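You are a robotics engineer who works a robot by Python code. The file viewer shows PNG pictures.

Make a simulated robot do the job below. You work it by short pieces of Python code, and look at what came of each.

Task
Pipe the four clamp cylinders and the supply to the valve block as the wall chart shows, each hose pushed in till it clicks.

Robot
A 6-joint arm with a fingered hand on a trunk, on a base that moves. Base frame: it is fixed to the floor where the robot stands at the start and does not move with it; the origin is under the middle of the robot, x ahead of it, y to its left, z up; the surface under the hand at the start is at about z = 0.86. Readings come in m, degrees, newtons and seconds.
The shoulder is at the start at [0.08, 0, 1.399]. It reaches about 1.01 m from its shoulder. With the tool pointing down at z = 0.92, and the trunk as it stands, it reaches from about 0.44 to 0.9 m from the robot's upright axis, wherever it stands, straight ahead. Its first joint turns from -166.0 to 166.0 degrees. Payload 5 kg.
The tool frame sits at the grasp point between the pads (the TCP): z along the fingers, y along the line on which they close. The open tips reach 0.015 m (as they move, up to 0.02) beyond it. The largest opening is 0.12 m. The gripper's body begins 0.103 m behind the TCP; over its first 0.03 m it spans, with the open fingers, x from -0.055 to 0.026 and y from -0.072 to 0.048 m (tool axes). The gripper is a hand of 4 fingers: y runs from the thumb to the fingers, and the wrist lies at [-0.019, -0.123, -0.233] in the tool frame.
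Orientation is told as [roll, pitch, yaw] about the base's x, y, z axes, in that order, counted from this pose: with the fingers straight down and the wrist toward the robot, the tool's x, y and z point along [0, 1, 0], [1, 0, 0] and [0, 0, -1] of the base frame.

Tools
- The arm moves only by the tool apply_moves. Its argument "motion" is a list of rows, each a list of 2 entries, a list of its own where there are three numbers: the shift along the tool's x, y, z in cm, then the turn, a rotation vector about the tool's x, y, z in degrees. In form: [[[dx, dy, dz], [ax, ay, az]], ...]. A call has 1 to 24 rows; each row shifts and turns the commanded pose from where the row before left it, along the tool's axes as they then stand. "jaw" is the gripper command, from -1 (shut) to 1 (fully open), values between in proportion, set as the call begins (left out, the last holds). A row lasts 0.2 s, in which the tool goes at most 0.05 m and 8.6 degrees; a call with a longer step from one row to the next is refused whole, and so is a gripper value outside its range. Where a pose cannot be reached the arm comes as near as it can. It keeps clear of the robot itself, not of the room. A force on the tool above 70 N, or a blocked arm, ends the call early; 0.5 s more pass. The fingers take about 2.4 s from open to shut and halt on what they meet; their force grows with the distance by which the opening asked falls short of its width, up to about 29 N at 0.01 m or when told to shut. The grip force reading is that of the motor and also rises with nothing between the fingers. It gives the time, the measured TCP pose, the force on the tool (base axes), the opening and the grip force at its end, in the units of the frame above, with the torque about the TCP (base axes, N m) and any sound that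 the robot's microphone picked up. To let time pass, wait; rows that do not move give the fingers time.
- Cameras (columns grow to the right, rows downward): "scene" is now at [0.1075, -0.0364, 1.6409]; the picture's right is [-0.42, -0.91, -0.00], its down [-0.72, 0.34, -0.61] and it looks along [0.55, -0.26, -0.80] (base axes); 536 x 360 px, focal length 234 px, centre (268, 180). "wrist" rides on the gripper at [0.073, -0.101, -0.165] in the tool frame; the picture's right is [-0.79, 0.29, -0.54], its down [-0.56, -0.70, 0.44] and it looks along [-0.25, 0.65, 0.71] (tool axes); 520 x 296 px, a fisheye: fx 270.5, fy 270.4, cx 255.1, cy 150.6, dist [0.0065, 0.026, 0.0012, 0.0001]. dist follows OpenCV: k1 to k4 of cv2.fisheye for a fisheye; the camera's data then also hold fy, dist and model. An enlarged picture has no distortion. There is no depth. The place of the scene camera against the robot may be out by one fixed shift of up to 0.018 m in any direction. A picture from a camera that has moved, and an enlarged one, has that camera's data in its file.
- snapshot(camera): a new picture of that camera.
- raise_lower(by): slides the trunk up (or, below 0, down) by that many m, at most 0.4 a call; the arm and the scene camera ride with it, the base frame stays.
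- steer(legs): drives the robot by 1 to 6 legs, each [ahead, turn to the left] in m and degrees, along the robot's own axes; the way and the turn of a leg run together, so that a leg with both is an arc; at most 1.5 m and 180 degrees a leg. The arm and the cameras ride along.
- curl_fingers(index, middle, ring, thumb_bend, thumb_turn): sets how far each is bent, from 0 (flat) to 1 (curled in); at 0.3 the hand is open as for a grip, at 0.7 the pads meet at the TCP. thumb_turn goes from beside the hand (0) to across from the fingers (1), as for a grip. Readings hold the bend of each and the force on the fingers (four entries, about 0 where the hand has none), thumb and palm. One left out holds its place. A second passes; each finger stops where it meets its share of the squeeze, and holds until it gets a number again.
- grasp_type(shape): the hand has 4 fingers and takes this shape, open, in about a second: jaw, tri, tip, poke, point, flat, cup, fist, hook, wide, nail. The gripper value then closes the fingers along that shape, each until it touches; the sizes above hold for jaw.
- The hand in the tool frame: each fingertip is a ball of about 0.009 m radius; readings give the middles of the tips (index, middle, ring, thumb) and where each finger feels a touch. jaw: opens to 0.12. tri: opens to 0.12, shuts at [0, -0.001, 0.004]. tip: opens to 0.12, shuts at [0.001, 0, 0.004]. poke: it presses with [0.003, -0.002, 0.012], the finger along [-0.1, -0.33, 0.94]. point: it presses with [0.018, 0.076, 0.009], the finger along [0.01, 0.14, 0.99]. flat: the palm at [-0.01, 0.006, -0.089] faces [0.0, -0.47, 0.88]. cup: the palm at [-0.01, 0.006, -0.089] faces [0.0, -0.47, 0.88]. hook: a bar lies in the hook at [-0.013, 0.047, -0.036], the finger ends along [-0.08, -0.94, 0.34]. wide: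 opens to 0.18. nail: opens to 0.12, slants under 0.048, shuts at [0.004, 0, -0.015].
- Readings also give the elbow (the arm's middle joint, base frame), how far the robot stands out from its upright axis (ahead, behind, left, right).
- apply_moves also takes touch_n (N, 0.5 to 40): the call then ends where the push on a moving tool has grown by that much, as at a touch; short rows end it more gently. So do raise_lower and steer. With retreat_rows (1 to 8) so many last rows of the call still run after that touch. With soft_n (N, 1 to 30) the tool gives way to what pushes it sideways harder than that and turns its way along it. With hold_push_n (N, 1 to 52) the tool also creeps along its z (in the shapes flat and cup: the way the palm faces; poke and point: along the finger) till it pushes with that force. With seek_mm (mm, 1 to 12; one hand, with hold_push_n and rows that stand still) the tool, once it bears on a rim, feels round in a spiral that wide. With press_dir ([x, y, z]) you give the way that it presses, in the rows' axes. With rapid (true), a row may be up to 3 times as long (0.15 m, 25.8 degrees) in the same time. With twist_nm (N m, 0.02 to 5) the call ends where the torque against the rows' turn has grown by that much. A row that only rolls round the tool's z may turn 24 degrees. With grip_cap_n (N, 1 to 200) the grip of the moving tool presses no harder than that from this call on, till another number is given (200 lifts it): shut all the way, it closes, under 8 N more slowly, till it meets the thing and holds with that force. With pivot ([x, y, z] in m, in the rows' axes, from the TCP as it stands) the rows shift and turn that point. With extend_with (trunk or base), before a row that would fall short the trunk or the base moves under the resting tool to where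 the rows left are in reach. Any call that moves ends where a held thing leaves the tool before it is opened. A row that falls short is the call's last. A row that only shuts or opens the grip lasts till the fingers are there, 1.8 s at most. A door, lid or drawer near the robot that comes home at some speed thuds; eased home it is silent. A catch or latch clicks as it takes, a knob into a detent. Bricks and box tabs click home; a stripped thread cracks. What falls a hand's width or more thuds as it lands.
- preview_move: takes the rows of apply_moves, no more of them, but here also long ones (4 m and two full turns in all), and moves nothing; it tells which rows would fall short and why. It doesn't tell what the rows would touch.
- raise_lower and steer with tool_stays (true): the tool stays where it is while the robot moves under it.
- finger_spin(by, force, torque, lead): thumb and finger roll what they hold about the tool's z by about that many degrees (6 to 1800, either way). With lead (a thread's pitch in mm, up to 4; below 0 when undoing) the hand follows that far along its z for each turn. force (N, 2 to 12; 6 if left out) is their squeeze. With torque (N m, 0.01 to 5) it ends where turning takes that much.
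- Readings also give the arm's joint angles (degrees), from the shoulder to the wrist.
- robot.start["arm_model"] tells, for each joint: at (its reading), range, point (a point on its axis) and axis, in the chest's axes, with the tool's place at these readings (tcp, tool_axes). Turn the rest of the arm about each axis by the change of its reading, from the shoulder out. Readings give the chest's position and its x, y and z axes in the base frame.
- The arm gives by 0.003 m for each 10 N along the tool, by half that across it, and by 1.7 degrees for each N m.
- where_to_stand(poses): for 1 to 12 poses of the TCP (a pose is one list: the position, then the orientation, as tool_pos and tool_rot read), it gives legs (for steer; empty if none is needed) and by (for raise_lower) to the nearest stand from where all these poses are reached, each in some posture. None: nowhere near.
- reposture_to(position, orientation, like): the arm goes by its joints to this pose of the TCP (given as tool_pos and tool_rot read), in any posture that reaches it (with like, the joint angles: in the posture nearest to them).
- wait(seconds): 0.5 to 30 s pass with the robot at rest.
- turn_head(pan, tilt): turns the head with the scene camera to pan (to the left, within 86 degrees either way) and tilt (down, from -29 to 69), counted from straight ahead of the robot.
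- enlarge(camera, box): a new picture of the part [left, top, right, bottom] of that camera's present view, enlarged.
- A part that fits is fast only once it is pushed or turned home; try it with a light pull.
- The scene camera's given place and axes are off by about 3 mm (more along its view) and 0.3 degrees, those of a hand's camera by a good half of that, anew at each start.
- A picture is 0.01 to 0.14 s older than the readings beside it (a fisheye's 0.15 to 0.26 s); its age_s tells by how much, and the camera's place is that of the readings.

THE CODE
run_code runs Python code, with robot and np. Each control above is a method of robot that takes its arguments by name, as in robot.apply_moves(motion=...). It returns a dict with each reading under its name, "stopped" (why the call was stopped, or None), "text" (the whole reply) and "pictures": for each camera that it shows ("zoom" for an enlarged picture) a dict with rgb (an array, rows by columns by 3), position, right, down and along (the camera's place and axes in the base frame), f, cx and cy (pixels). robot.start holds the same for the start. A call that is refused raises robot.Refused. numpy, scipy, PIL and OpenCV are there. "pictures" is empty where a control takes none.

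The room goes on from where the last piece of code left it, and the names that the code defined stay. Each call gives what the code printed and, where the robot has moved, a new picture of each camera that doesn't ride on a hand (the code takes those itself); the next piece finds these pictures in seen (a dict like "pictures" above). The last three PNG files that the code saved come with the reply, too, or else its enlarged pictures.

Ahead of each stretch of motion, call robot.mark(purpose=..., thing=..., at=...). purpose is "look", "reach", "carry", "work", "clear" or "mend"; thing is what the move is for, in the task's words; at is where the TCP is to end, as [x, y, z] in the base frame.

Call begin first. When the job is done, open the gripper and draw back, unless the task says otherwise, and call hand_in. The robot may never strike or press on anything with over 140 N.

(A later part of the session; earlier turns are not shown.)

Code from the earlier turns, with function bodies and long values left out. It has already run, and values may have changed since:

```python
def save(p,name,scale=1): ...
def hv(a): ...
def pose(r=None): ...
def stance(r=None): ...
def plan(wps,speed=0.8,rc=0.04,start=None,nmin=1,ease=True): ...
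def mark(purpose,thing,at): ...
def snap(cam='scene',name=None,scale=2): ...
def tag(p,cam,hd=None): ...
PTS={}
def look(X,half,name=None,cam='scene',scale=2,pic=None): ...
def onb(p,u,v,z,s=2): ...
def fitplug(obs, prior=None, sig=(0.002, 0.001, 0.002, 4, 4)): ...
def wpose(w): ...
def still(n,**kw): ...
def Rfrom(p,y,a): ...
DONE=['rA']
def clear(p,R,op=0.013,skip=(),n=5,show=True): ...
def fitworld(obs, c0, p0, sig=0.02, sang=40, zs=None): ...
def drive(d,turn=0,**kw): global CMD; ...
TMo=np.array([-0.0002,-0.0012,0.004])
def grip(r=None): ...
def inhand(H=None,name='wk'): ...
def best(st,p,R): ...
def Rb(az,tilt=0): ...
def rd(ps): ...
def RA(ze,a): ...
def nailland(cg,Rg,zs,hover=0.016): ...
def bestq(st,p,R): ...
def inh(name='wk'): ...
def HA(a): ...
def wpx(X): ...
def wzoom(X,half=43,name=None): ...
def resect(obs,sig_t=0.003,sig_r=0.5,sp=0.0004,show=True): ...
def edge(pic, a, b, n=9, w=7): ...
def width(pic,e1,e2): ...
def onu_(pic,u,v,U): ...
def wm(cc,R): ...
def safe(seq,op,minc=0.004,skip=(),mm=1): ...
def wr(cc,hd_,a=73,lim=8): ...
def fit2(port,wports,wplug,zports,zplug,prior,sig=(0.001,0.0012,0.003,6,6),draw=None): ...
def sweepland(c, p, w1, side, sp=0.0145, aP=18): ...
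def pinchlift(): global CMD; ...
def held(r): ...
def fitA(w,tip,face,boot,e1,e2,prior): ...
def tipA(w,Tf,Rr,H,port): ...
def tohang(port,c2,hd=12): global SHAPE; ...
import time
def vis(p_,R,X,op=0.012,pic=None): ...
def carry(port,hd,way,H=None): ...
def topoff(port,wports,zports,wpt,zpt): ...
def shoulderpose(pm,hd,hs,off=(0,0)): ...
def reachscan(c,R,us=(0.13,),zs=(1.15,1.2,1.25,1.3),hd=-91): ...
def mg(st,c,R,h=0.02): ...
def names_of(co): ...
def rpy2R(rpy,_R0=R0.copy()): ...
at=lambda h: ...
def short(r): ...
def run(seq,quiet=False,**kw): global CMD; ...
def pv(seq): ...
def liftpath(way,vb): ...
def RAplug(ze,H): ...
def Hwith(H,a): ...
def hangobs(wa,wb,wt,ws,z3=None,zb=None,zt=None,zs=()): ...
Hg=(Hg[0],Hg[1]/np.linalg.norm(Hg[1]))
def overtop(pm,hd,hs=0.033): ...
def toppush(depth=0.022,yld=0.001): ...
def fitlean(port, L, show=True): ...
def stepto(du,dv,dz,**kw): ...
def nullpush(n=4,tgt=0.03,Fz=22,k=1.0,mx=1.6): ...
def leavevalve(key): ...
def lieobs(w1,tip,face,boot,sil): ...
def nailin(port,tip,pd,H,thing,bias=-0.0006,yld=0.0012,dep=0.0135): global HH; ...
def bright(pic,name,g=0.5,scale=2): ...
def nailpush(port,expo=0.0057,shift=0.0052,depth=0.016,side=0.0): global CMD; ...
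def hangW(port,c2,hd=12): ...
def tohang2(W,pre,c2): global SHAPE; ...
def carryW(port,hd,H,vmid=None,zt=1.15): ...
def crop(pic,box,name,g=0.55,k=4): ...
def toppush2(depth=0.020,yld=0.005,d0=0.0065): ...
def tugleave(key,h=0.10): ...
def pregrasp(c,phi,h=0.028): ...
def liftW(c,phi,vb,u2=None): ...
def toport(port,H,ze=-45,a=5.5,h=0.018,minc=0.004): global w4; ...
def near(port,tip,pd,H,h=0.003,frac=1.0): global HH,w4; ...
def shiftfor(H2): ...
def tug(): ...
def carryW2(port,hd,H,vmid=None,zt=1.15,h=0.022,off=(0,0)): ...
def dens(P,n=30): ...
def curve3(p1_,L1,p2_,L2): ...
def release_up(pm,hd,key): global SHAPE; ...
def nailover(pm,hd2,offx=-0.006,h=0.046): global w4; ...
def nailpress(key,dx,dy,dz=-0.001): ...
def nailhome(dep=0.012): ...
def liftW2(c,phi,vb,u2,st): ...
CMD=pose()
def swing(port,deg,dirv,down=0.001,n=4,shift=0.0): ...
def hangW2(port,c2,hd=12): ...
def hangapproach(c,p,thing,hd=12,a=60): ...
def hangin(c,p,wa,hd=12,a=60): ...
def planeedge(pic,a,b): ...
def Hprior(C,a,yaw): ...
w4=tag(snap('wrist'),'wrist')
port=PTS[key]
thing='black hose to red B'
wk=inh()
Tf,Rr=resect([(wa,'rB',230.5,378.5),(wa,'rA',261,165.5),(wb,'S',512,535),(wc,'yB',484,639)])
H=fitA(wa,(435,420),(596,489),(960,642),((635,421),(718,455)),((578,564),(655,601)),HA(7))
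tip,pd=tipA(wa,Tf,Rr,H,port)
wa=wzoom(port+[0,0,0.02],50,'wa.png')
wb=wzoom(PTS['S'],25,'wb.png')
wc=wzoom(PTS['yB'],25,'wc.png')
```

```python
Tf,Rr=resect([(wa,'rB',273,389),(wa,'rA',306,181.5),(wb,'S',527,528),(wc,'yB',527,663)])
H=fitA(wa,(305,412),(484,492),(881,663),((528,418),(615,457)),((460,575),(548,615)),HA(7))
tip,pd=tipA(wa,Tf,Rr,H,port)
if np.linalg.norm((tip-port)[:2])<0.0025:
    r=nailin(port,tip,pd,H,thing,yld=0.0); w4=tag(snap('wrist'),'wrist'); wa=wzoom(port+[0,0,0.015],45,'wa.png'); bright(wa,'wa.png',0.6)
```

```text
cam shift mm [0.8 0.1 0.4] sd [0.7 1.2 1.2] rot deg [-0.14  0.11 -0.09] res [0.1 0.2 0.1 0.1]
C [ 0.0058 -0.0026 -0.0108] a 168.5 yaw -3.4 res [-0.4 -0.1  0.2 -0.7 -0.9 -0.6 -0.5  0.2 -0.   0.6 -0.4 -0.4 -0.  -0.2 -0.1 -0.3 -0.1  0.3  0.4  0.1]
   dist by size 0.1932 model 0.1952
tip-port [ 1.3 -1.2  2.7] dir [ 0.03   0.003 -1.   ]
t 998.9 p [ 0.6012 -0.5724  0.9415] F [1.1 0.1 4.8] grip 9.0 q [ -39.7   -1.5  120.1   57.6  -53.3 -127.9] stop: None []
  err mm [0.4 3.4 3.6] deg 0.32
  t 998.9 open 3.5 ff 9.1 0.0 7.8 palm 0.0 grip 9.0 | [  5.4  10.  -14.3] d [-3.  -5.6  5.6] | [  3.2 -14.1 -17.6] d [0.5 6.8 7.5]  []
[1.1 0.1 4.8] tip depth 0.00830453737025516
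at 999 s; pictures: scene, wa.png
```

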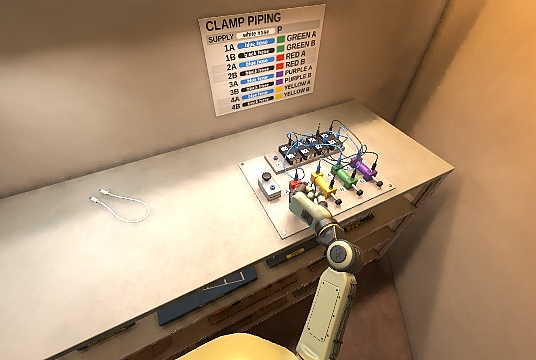

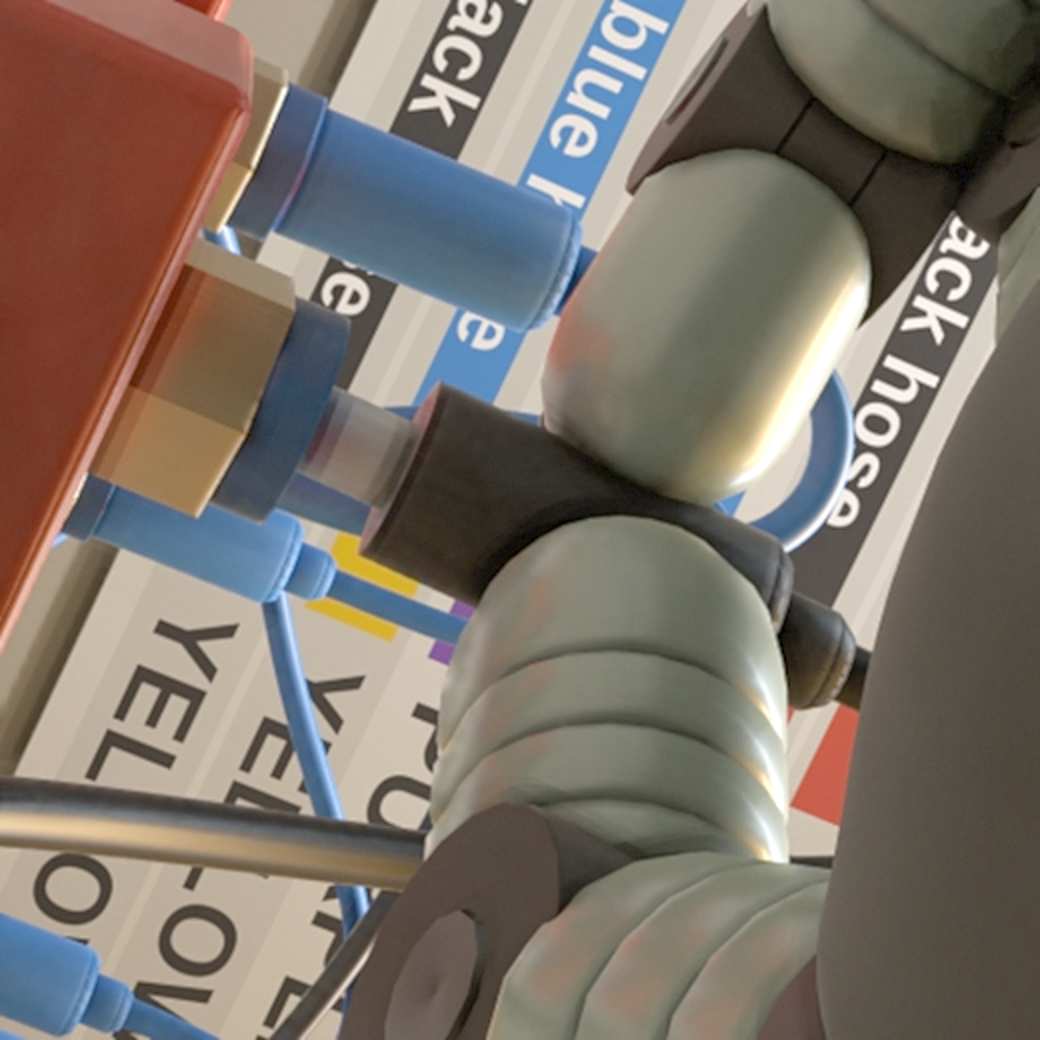

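```python
H2=fitplug([(wa,wpose(wa),'pt',401,467,0.032),(wa,wpose(wa),'pt',306,421,0.039),(wa,wpose(wa),'pt',841,668,0.0)]+[(wa,wpose(wa),'sil',*q,0.0061) for q in [(452,385),(535,425),(730,514),(770,535),(372,559),(470,606)]],prior=H,sig=(0.002,0.001,0.003,6,4))
sh,sd_=shiftfor(H2)
r=nailpush(port,expo=0.0068,shift=max(0.0055,sh+0.0012),depth=0.0185,side=sd_*0.7)
if not r.get('heard'): print('no snap')
r2=still(1); time.sleep(0.3)
w4=tag(snap('wrist'),'wrist'); wa=wzoom(port+[0,0,0.015],45,'wa.png'); bright(wa,'wa.png',0.7)
z1=look(np.array([0.48,-0.62,0.72]),60,'z1.png'); bright(z1,'z1.png',0.6)
```

```text
C [ 0.0047 -0.0027 -0.0109] a 168.4 yaw -1.9 res [-0.1 -0.2 -0.4 -0.   0.4  0.1  0.3 -0.1 -0.4 -0.2  0.  -0.3 -0.2 -0.   0.  -0.2  0.1 -0.3 -0.1  0.4]
top 0.004082446923323167 -0.0017652068580019606 port 0.0049285155790353375 0.00013233087976756512
  t 1000.4 open 21.1 ff 0.0 0.0 0.0 palm 0.0 grip 0.1 | [  4.3  19.2 -15. ] | [  2.2 -20.8 -17.2]  []
rise 0.019653977502566478
  t 1003.4 open 0.3 ff 0.1 0.0 0.1 palm 0.0 grip 5.2 | [  6.2   4.5 -13.9] | [  3.1 -10.  -15.6]  []
t 1005.3 p [ 0.605  -0.5764  0.9543] F [ 3.5  1.9 18.6] grip 12.0 q [ -39.9   -0.1  120.4   56.8  -53.9 -126.1] stop: None [('heard', 'snap')]
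  err mm [ 0.6  3.8 11.6] deg 0.68
  t 1005.3 open 0.3 ff 17.2 0.1 0.1 palm 0.1 grip 12.0 | [  7.    5.3 -14.7] d [ 5.  -3.5  1.8] | [  2.8  -8.2 -17.1]  [('heard', 'snap')]
[ 3.5  1.9 18.6] descended 0.006853977502566444
at 1006 s; pictures: scene, wa.png, z1.png
```

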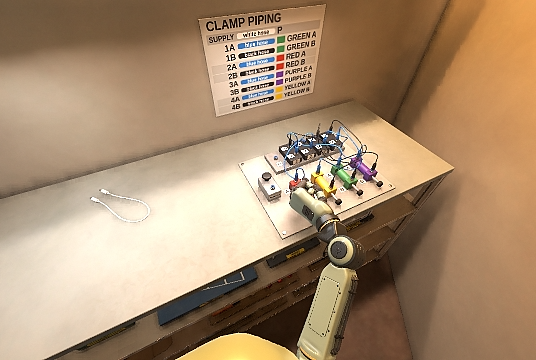

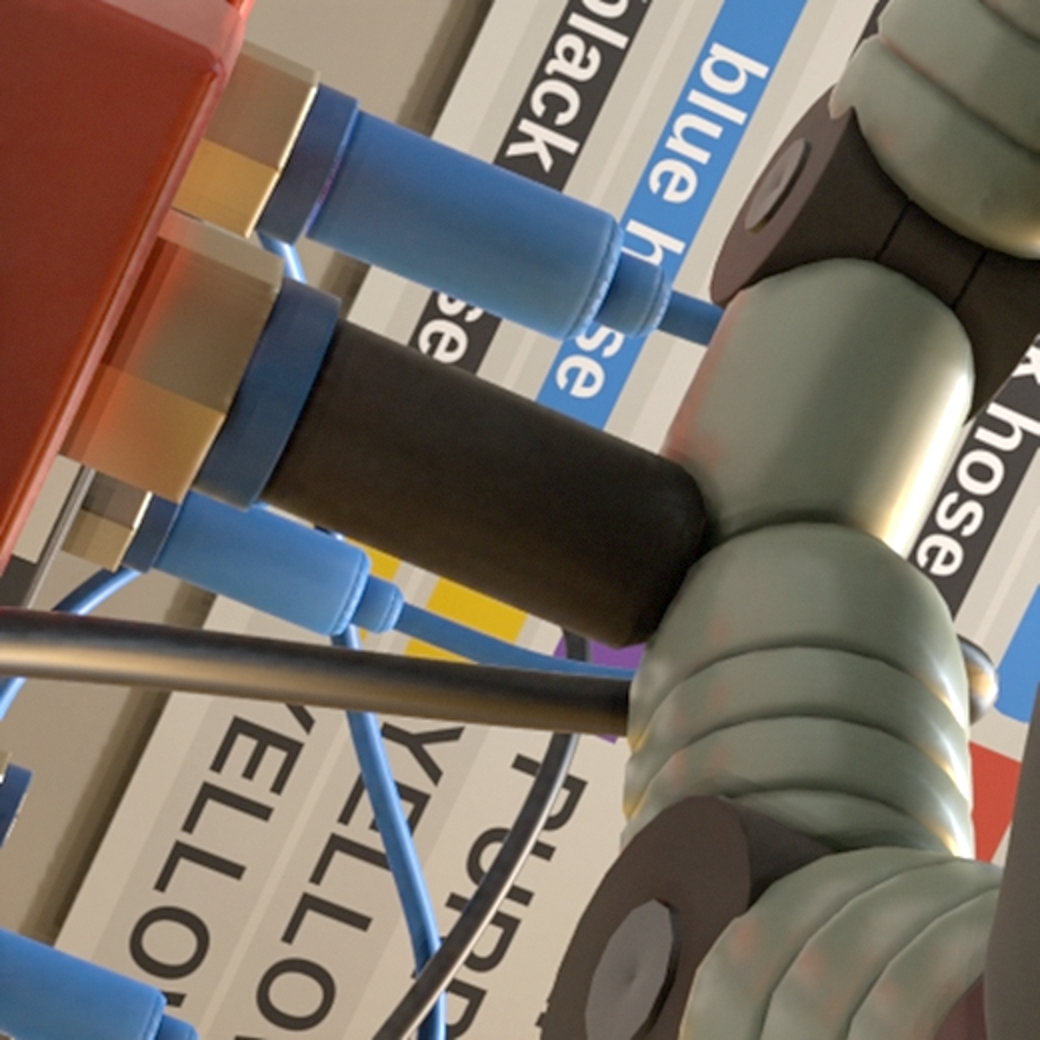

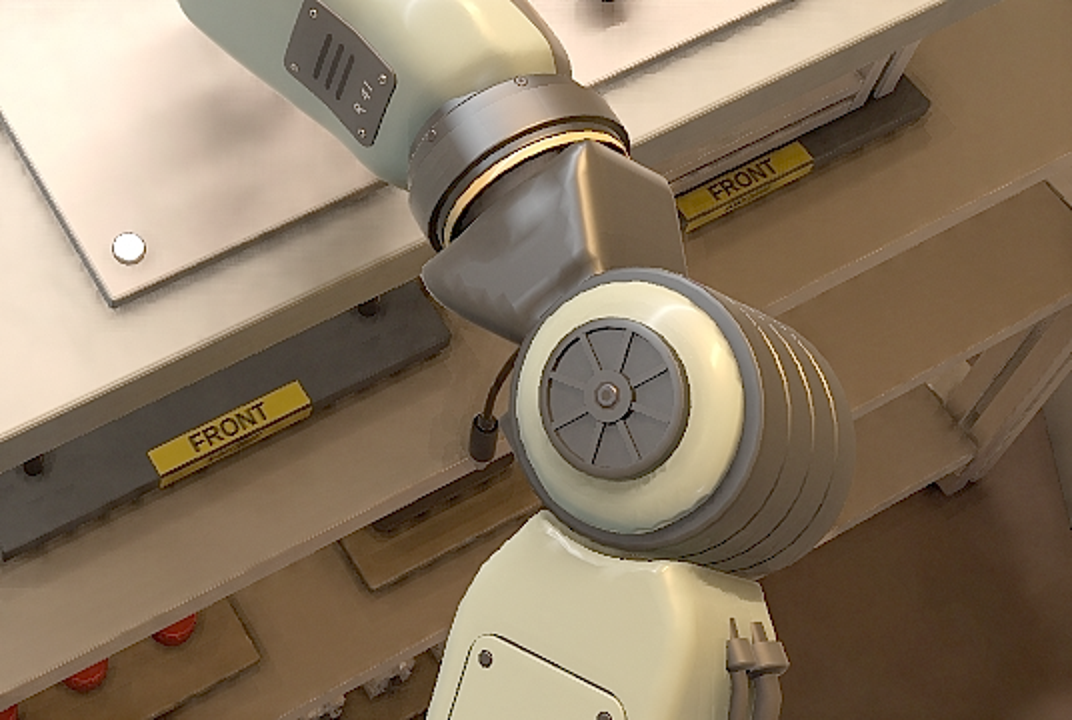

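```python
DONE.append('rB')
c2=onb(z1,483,440,0.635); print(c2)
pre,W=hangW2(port,c2); seq=plan(W,speed=0.85,rc=0.04,start=pre[-1]); safe(seq[2:],0.03,minc=0.01)
tug(); pre,W=hangW2(port,c2)
r=tohang2(W,pre,c2); print(r['stopped']); time.sleep(0.5)
w4=tag(snap('wrist'),'wrist'); bright(w4,'w4.png',0.6); wa=wzoom(c2,36,'wa.png'); bright(wa,'wa.png',0.6)
z3=look(c2,22,'z3.png'); bright(z3,'z3.png',0.6)
```

```text
[ 0.487  -0.6156  0.635 ]
{'n': 22, 'margin': 5.4, 'err': 0.0, 'step': 15.2, 'elbowz': 9.0, 'wristz': 1.075, 'wall': 0.492, 'q': array([-21.4,  -8.3, 103.8,  21.6, -53.9,  13.4])}
  min clearance 42 mm itip-rBplug at row 0 of 22
pull [ 0.1  0.4 -7.5]
{'n': 22, 'margin': 4.9, 'err': 0.0, 'step': 14.4, 'elbowz': 9.0, 'wristz': 1.075, 'wall': 0.492, 'q': array([-21. ,  -8.6, 104.4,  21.8, -54.4,  13. ])}
  min clearance 43 mm itip-rBplug at row 0 of 22
t 1014.3 p [ 0.402  -0.6223  0.667 ] F [-0.3 -0.7  0. ] grip 0.1 q [-21.4  -9.1 105.2  21.6 -54.4  13.3] stop: None []
  err mm [-0.   3.3  2. ] deg 0.28
None
at 1017 s; pictures: scene, w4.png, wa.png, z3.png
```

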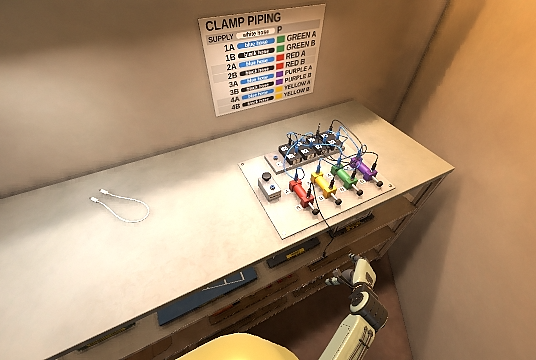

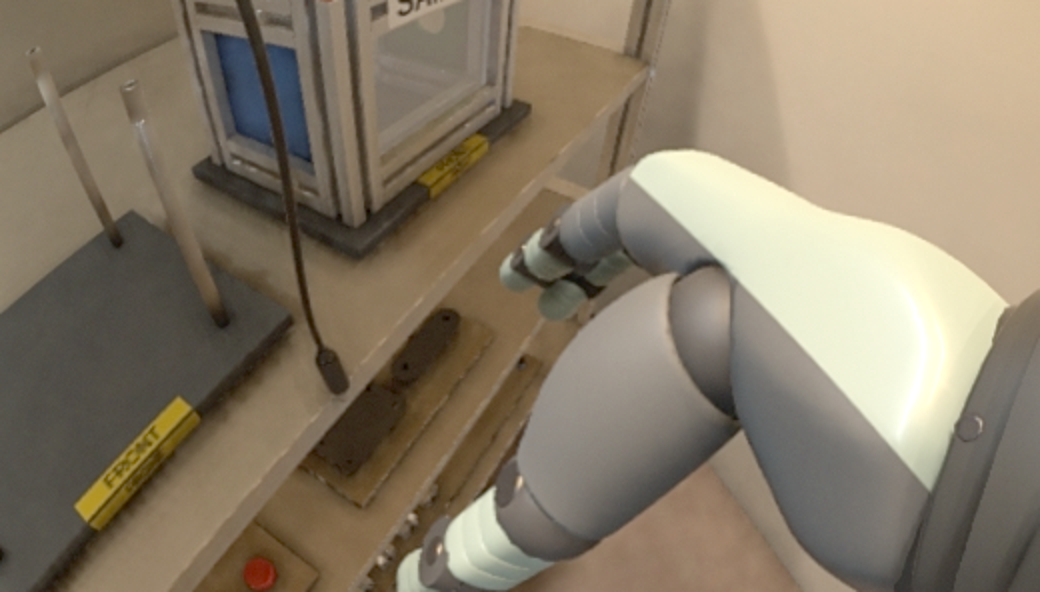

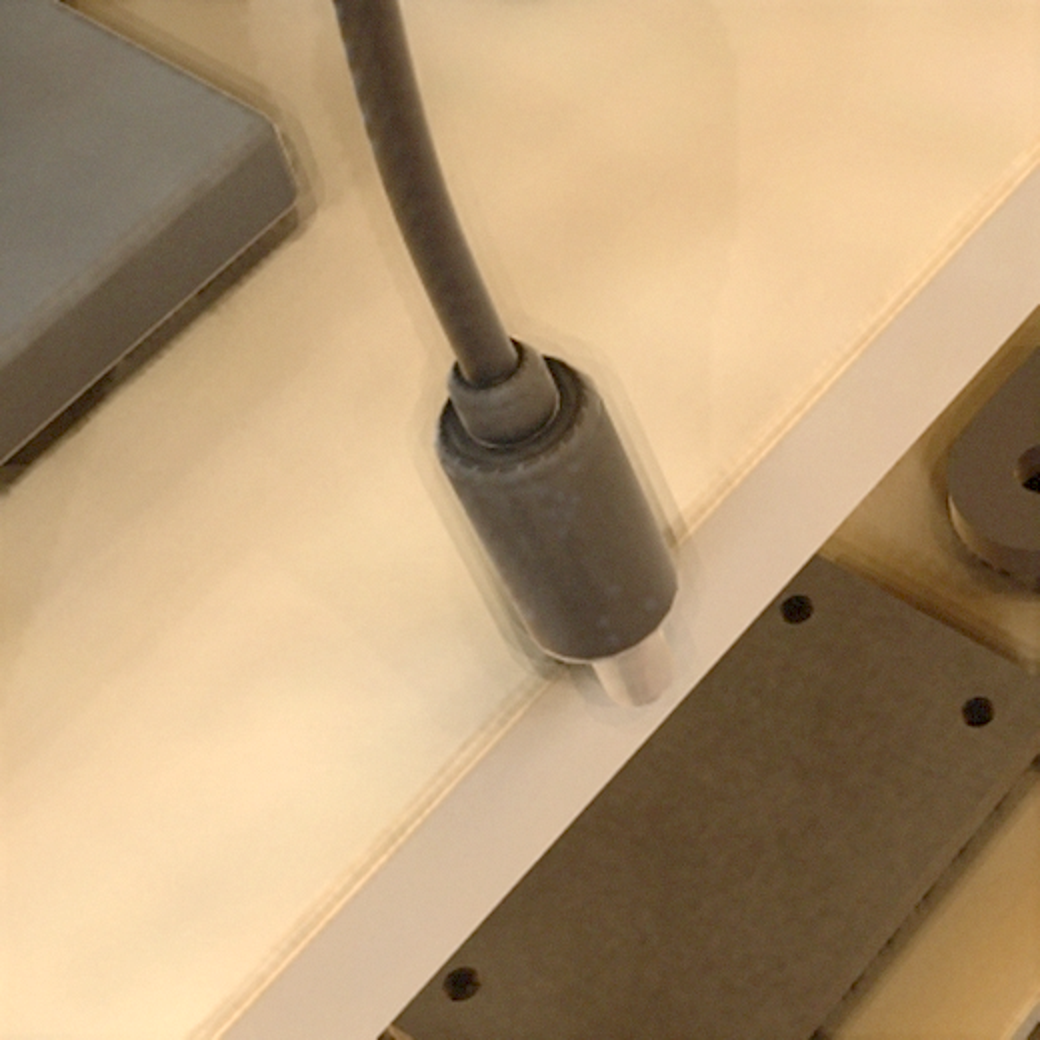

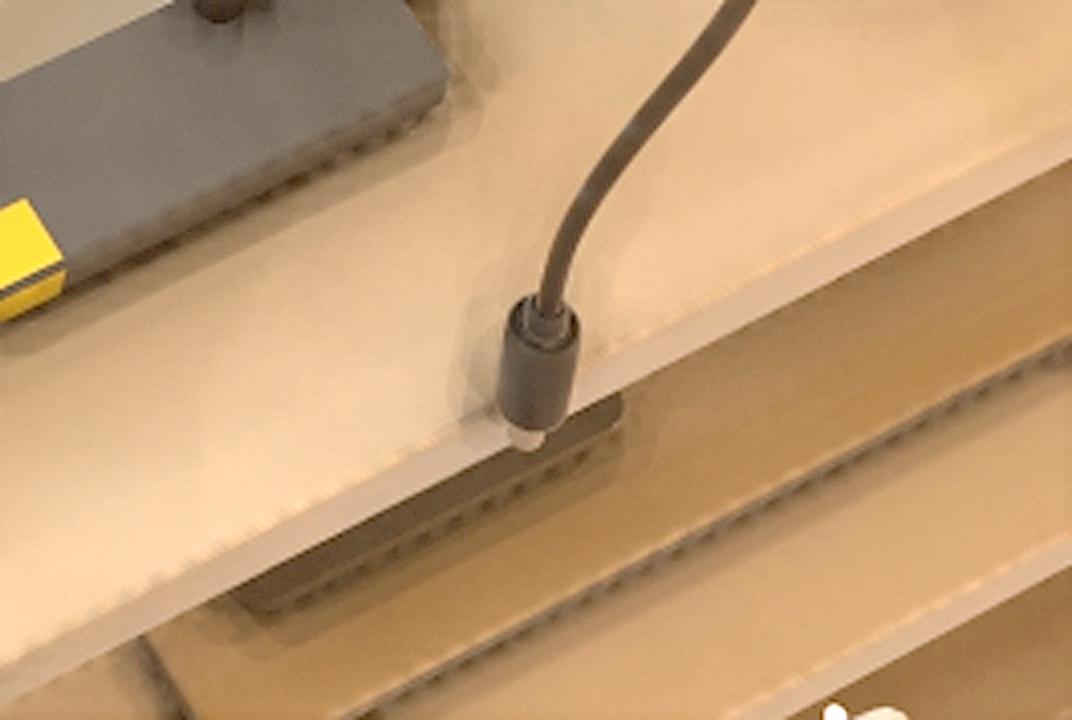

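```python
c,p=fitworld(hangobs(wa,(488,365),(641,680),[(449,485),(522,622),(603,403),(672,555)],z3,(548,308),(526,437),[(505,335),(497,398),(580,340),(567,405)]),c2,[0,0,-1.])
for hd_,a_ in ((12,60),(18,60)):
    Rg=Rfrom(p,hv(hd_-90),a_); tg=wm(c-0.002*p+hv(hd_)*0.002,Rg); print(hd_,a_,best(stance(),*tg)); clear(*tg,op=0.028,n=3)
```

```text
C [ 0.4896 -0.6179  0.6296] p [-0.0406 -0.0758 -0.9963] az -118.2 el -85.1 sd mm [1.3 1.2 2.6] deg [0.3 0.5] maxres 1.7
12 60 (52, array([-37.,  -4.,  95.,   4., -43.,  31.]))
  clear: ['mtip-rack 12', 'ttip-rack 15', 'cam-table 20']
18 60 (53, array([-35.,  -3.,  94.,  13., -45.,  19.]))
  clear: ['mtip-rack 11', 'ttip-rack 16', 'itip-rack 21']
at 1017 s; pictures: none, as the robot has not moved
```

```python
thing='black hose, free end (to 2B)'
r=hangapproach(c,p,thing); time.sleep(0.3)
w4=tag(snap('wrist'),'wrist'); wa=wzoom(c,43); bright(wa,'wa.png',0.6)
z3=look(c,22,'z3.png'); bright(z3,'z3.png',0.6)
```

```text
{'n': 7, 'margin': 42.3, 'err': 0.0, 'step': 2.6, 'elbowz': 9.0, 'wristz': 0.857, 'wall': 0.497, 'q': array([-33.3,  -5.7,  96.6,   8.7, -43.7,  25.6])}
  min clearance 23 mm itip-rack at row 6 of 7
t 1019.2 p [ 0.4653 -0.6214  0.6358] F [ 0.1  0.6 -1.1] grip 0.9 q [-33.6  -6.1  97.    8.5 -43.8  25.8] stop: None []
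  err mm [0.6 2.6 0.5] deg 0.25
  t 1019.2 open 32.4 ff 0.0 0.0 0.1 palm 0.0 grip 0.9 | [11.3 24.5  5.1] | [-12.1  24.8   4.6] | [  0.8 -24.7   3.2]  []
at 1019 s; pictures: scene, wa.png, z3.png
```

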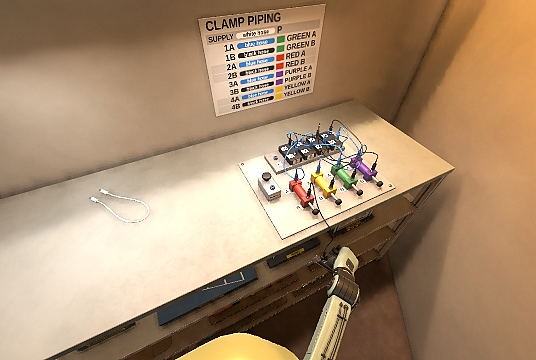

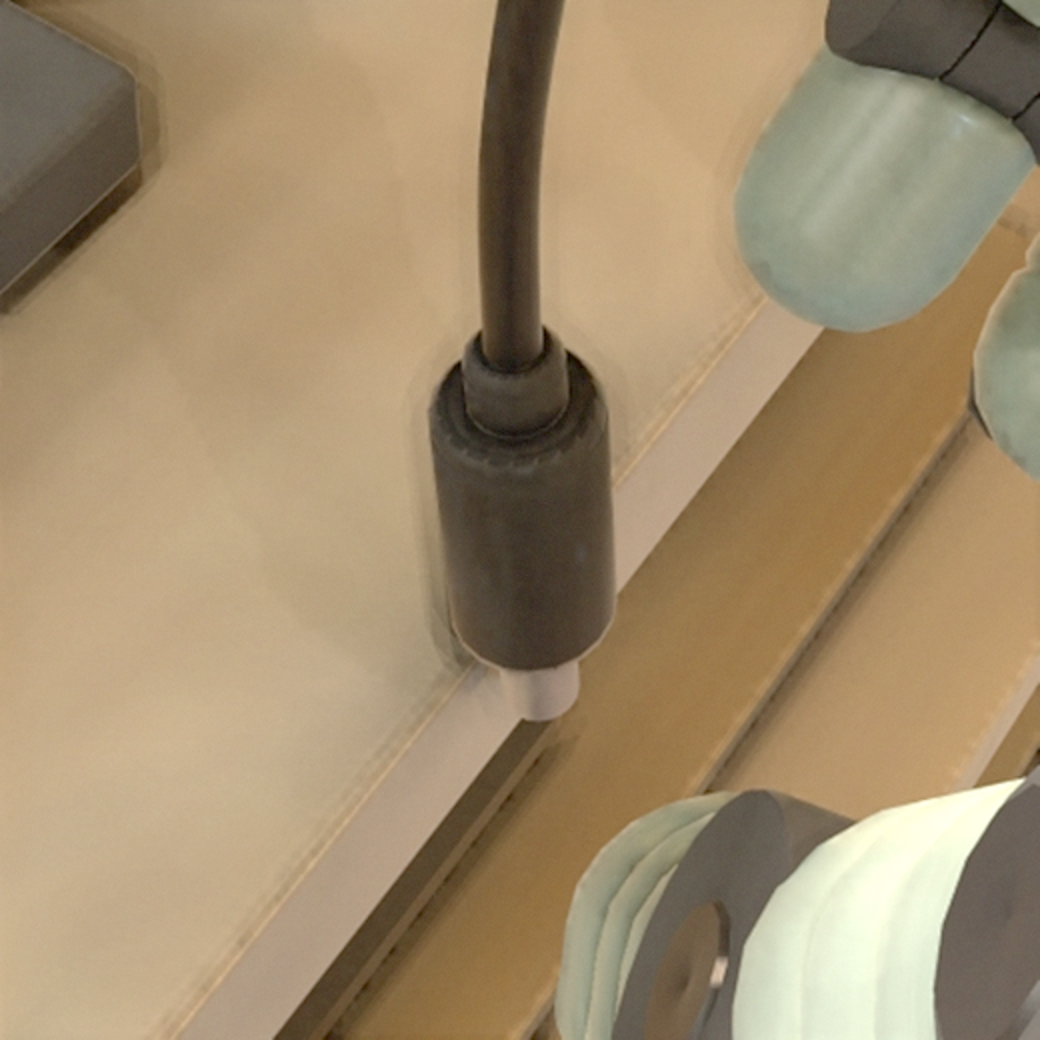

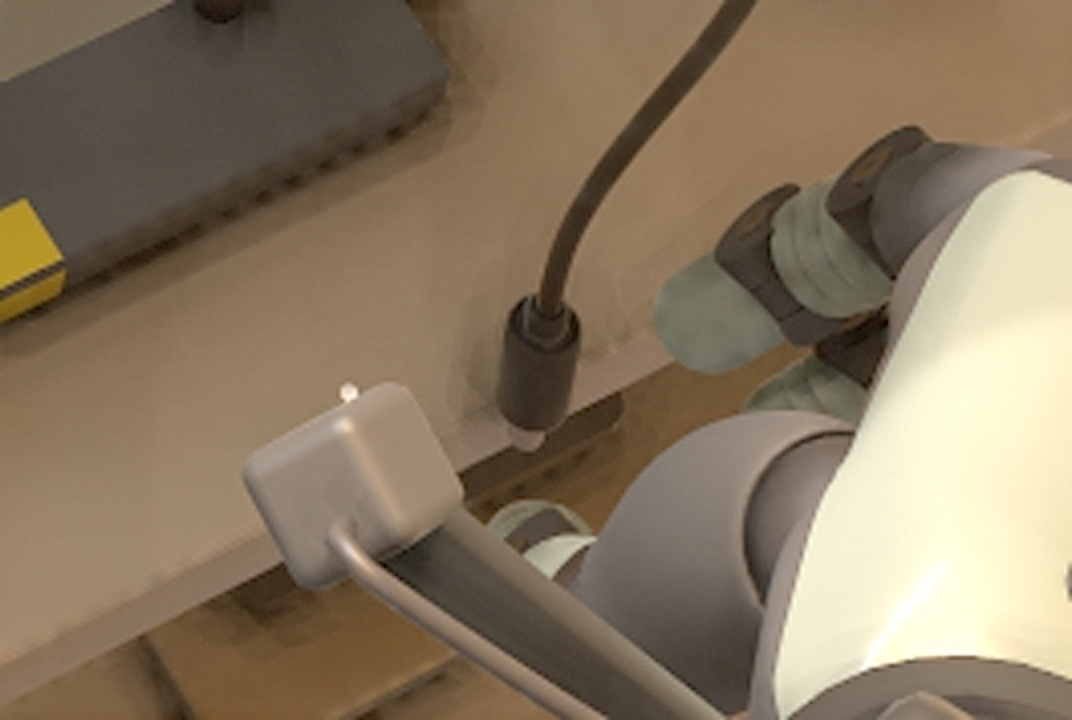

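```python
c,p=fitworld(hangobs(wa,(513,350),(541,695),[(432,450),(451,605),(610,425),(616,590)],z3,(548,308),(526,437),[(505,335),(497,398),(580,340),(567,405)]),c,p)
r=hangin(c,p,wa); wk=inhand(); bright(wk,'wk.png',0.6)
```

```text
C [ 0.4914 -0.6203  0.6247] p [-0.0584 -0.0714 -0.9957] az -129.3 el -84.7 sd mm [1.1 1.5 2.7] deg [0.4 0.4] maxres 1.3
[ 0.0266  0.0006 -0.0051]
{'n': 5, 'margin': 50.4, 'err': 0.0, 'step': 1.9, 'elbowz': 9.0, 'wristz': 0.827, 'wall': 0.547, 'q': array([-37.6,  -3.2,  93.7,   3.2, -43.5,  32. ])}
  min clearance 7 mm mtip-rack at row 4 of 5
t 1021.0 p [ 0.4917 -0.6204  0.6322] F [0.2 0.6 0.3] grip 0.1 q [-37.9  -3.8  94.3   2.7 -43.5  32.7] stop: None []
  err mm [0.3 3.  1.9] deg 0.20
at 1021 s; pictures: scene, wk.png
```

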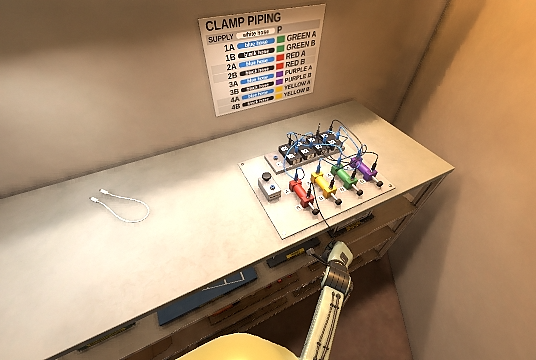

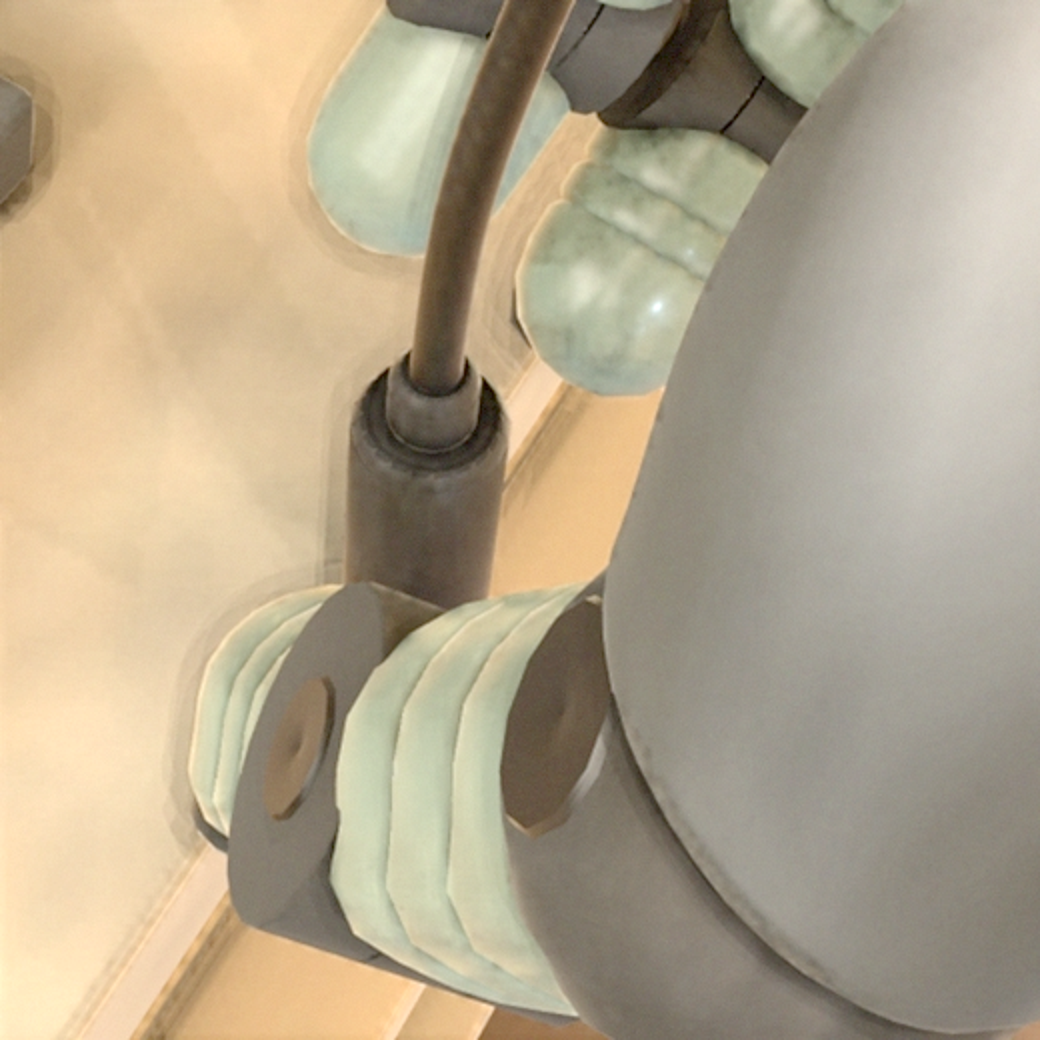

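```python
tg=(CMD[0]+p*0.002,CMD[1])
r=run([tg]*3,jaw=-1,grip_cap_n=12); r=still(3); grip(r); time.sleep(0.3)
wk=inhand(Hg); bright(wk,'wk.png',0.6)
key='2B'; port=PTS[key]; hd=115
zv=look(np.array([0.78,-0.68,0.95]),40,'zv.png')
```

```text
t 1022.1 p [ 0.4925 -0.621   0.6298] F [ 0.7  0.2 -0.5] grip 0.2 q [-37.8  -3.6  93.7   2.8 -43.2  32.5] stop: None []
  err mm [1.2 2.6 1.5] deg 0.20
  t 1023.2 open 5.8 ff 4.4 4.3 7.8 palm 0.0 grip 8.8 | [11.1  9.9  4.2] d [-4.7 -5.6 -2.7] | [-12.    7.1   3.6] d [ 5.6 -4.4  7.2] | [  0.1 -14.    3.8] d [-0.6  7.6  0.3]  []
at 1023 s; pictures: scene, wko.png, wk.png, zv.png
```

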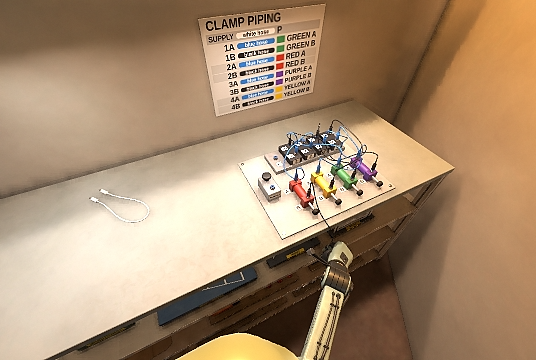

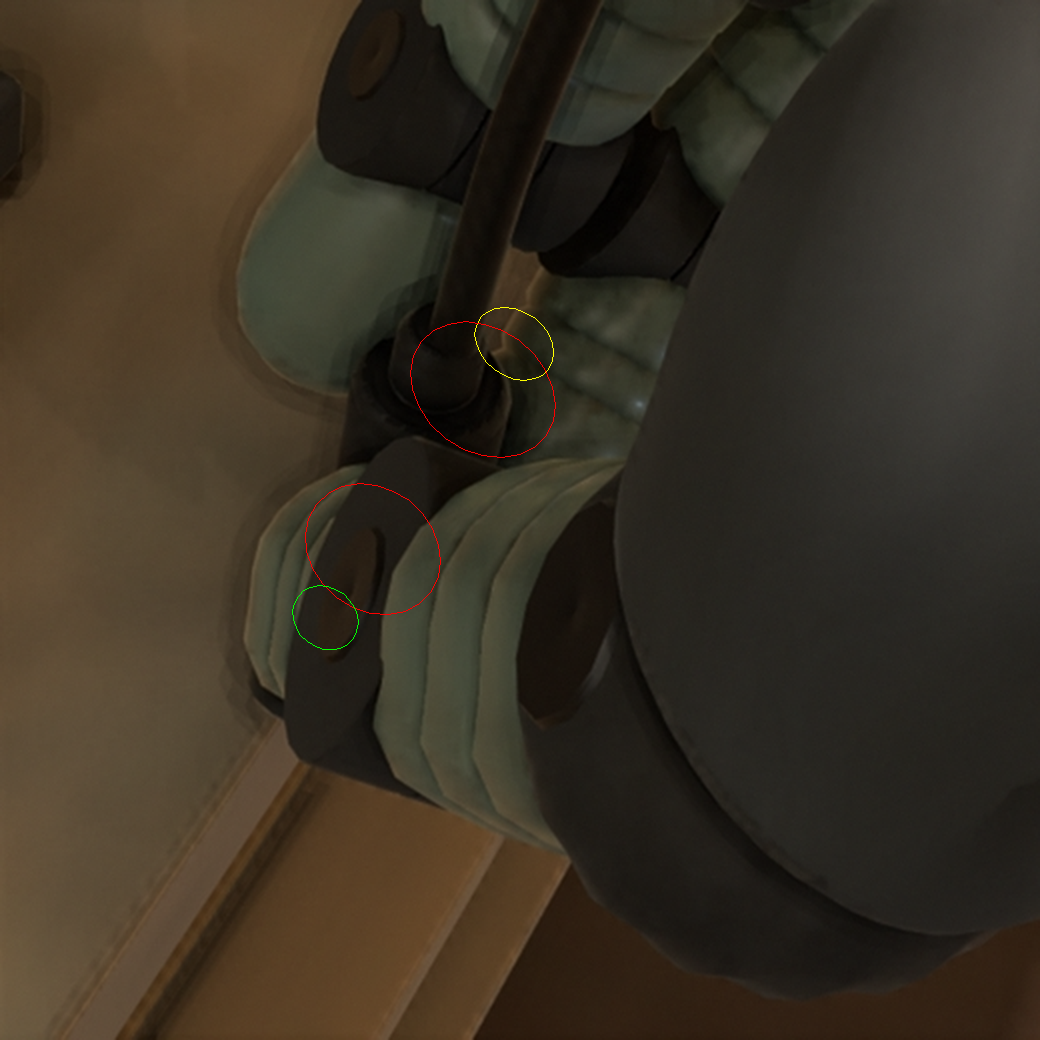

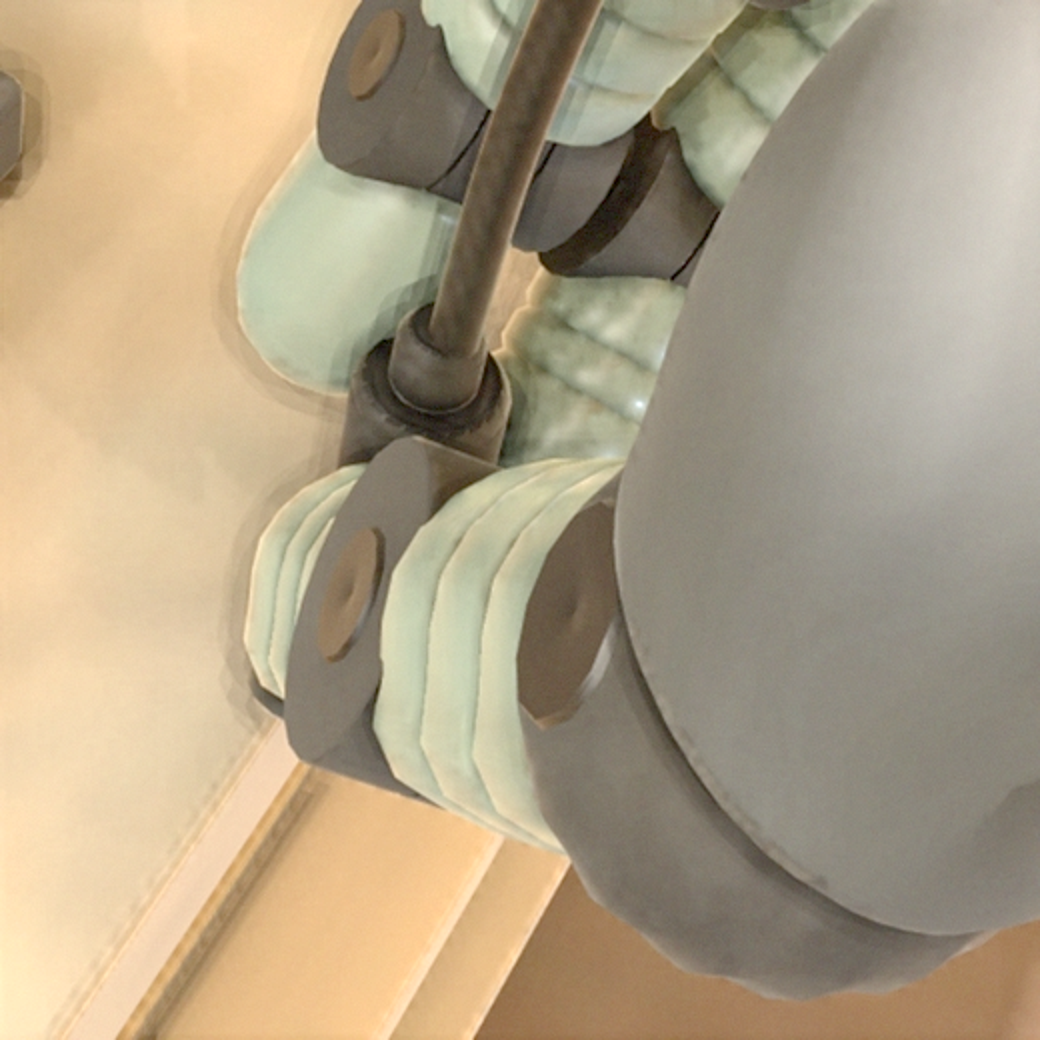

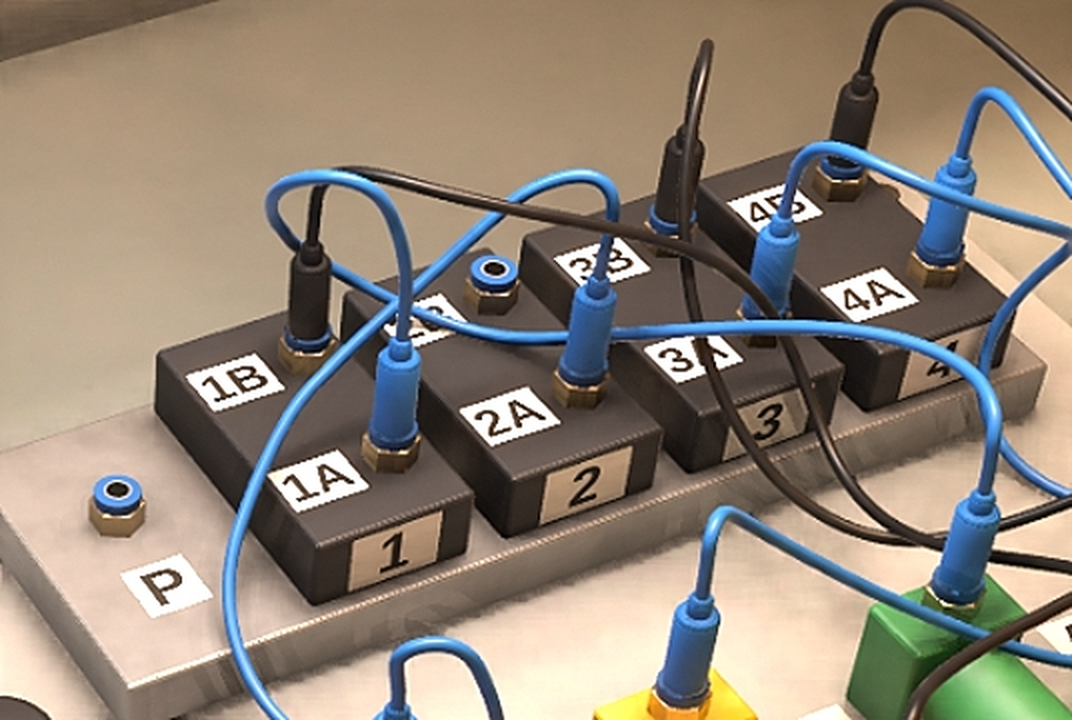

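```python
P_,R_=CMD; c0=P_+R_@TMo; vb=stance()[1]
W=[wm(c0+[-0.055,-0.008,0.006],R_),wr([0.40,-0.64,0.81],20,64),wr([0.43,-0.64,1.05],46,72),wr([0.55,-0.60,1.16],80,74),wr([0.65,-0.535,1.17],98,75)]
seq=plan(W,speed=0.8,rc=0.04); safe(seq[1:],0.008,minc=0.003); pv(seq)
mark('carry','black hose to valve port 2B',port+[0,0,0.05])
r=run(seq); grip(r)
if r['opening']>0.001 and not r['stopped']:
    r=drive(vb-(port[1]+0.315)); grip(r)
time.sleep(0.2); wk=inhand(Hg); bright(wk,'wk.png',0.5); z3=look(pose()[0],22,'z3.png'); bright(z3,'z3.png',0.5)
```

```text
{'n': 20, 'margin': 7.2, 'err': 0.0, 'step': 10.1, 'elbowz': 1.268, 'wristz': 1.33, 'wall': 0.449, 'q': array([ -40.3,   48.9,  109. ,   54.9, -107.2,   -5.5])}
  min clearance 36 mm itip-rack at row 0 of 20
every row is in reach
t 1028.0 p [ 0.6488 -0.5335  1.1754] F [-0.5  0.7 -0.1] grip 12.0 q [ -40.5   48.6  109.8   54.6 -107.2   -5.3] stop: None []
  err mm [-0.8  2.3  1.3] deg 0.30
  t 1028.0 open 0.0 ff 0.0 0.0 0.1 palm 0.0 grip 12.0 | [11.7  2.3  4.1] | [-12.7  -0.9   2.7] | [ 0.5 -4.5  1.3]  []
at 1028 s; pictures: scene, wko.png, wk.png, z3.png
```

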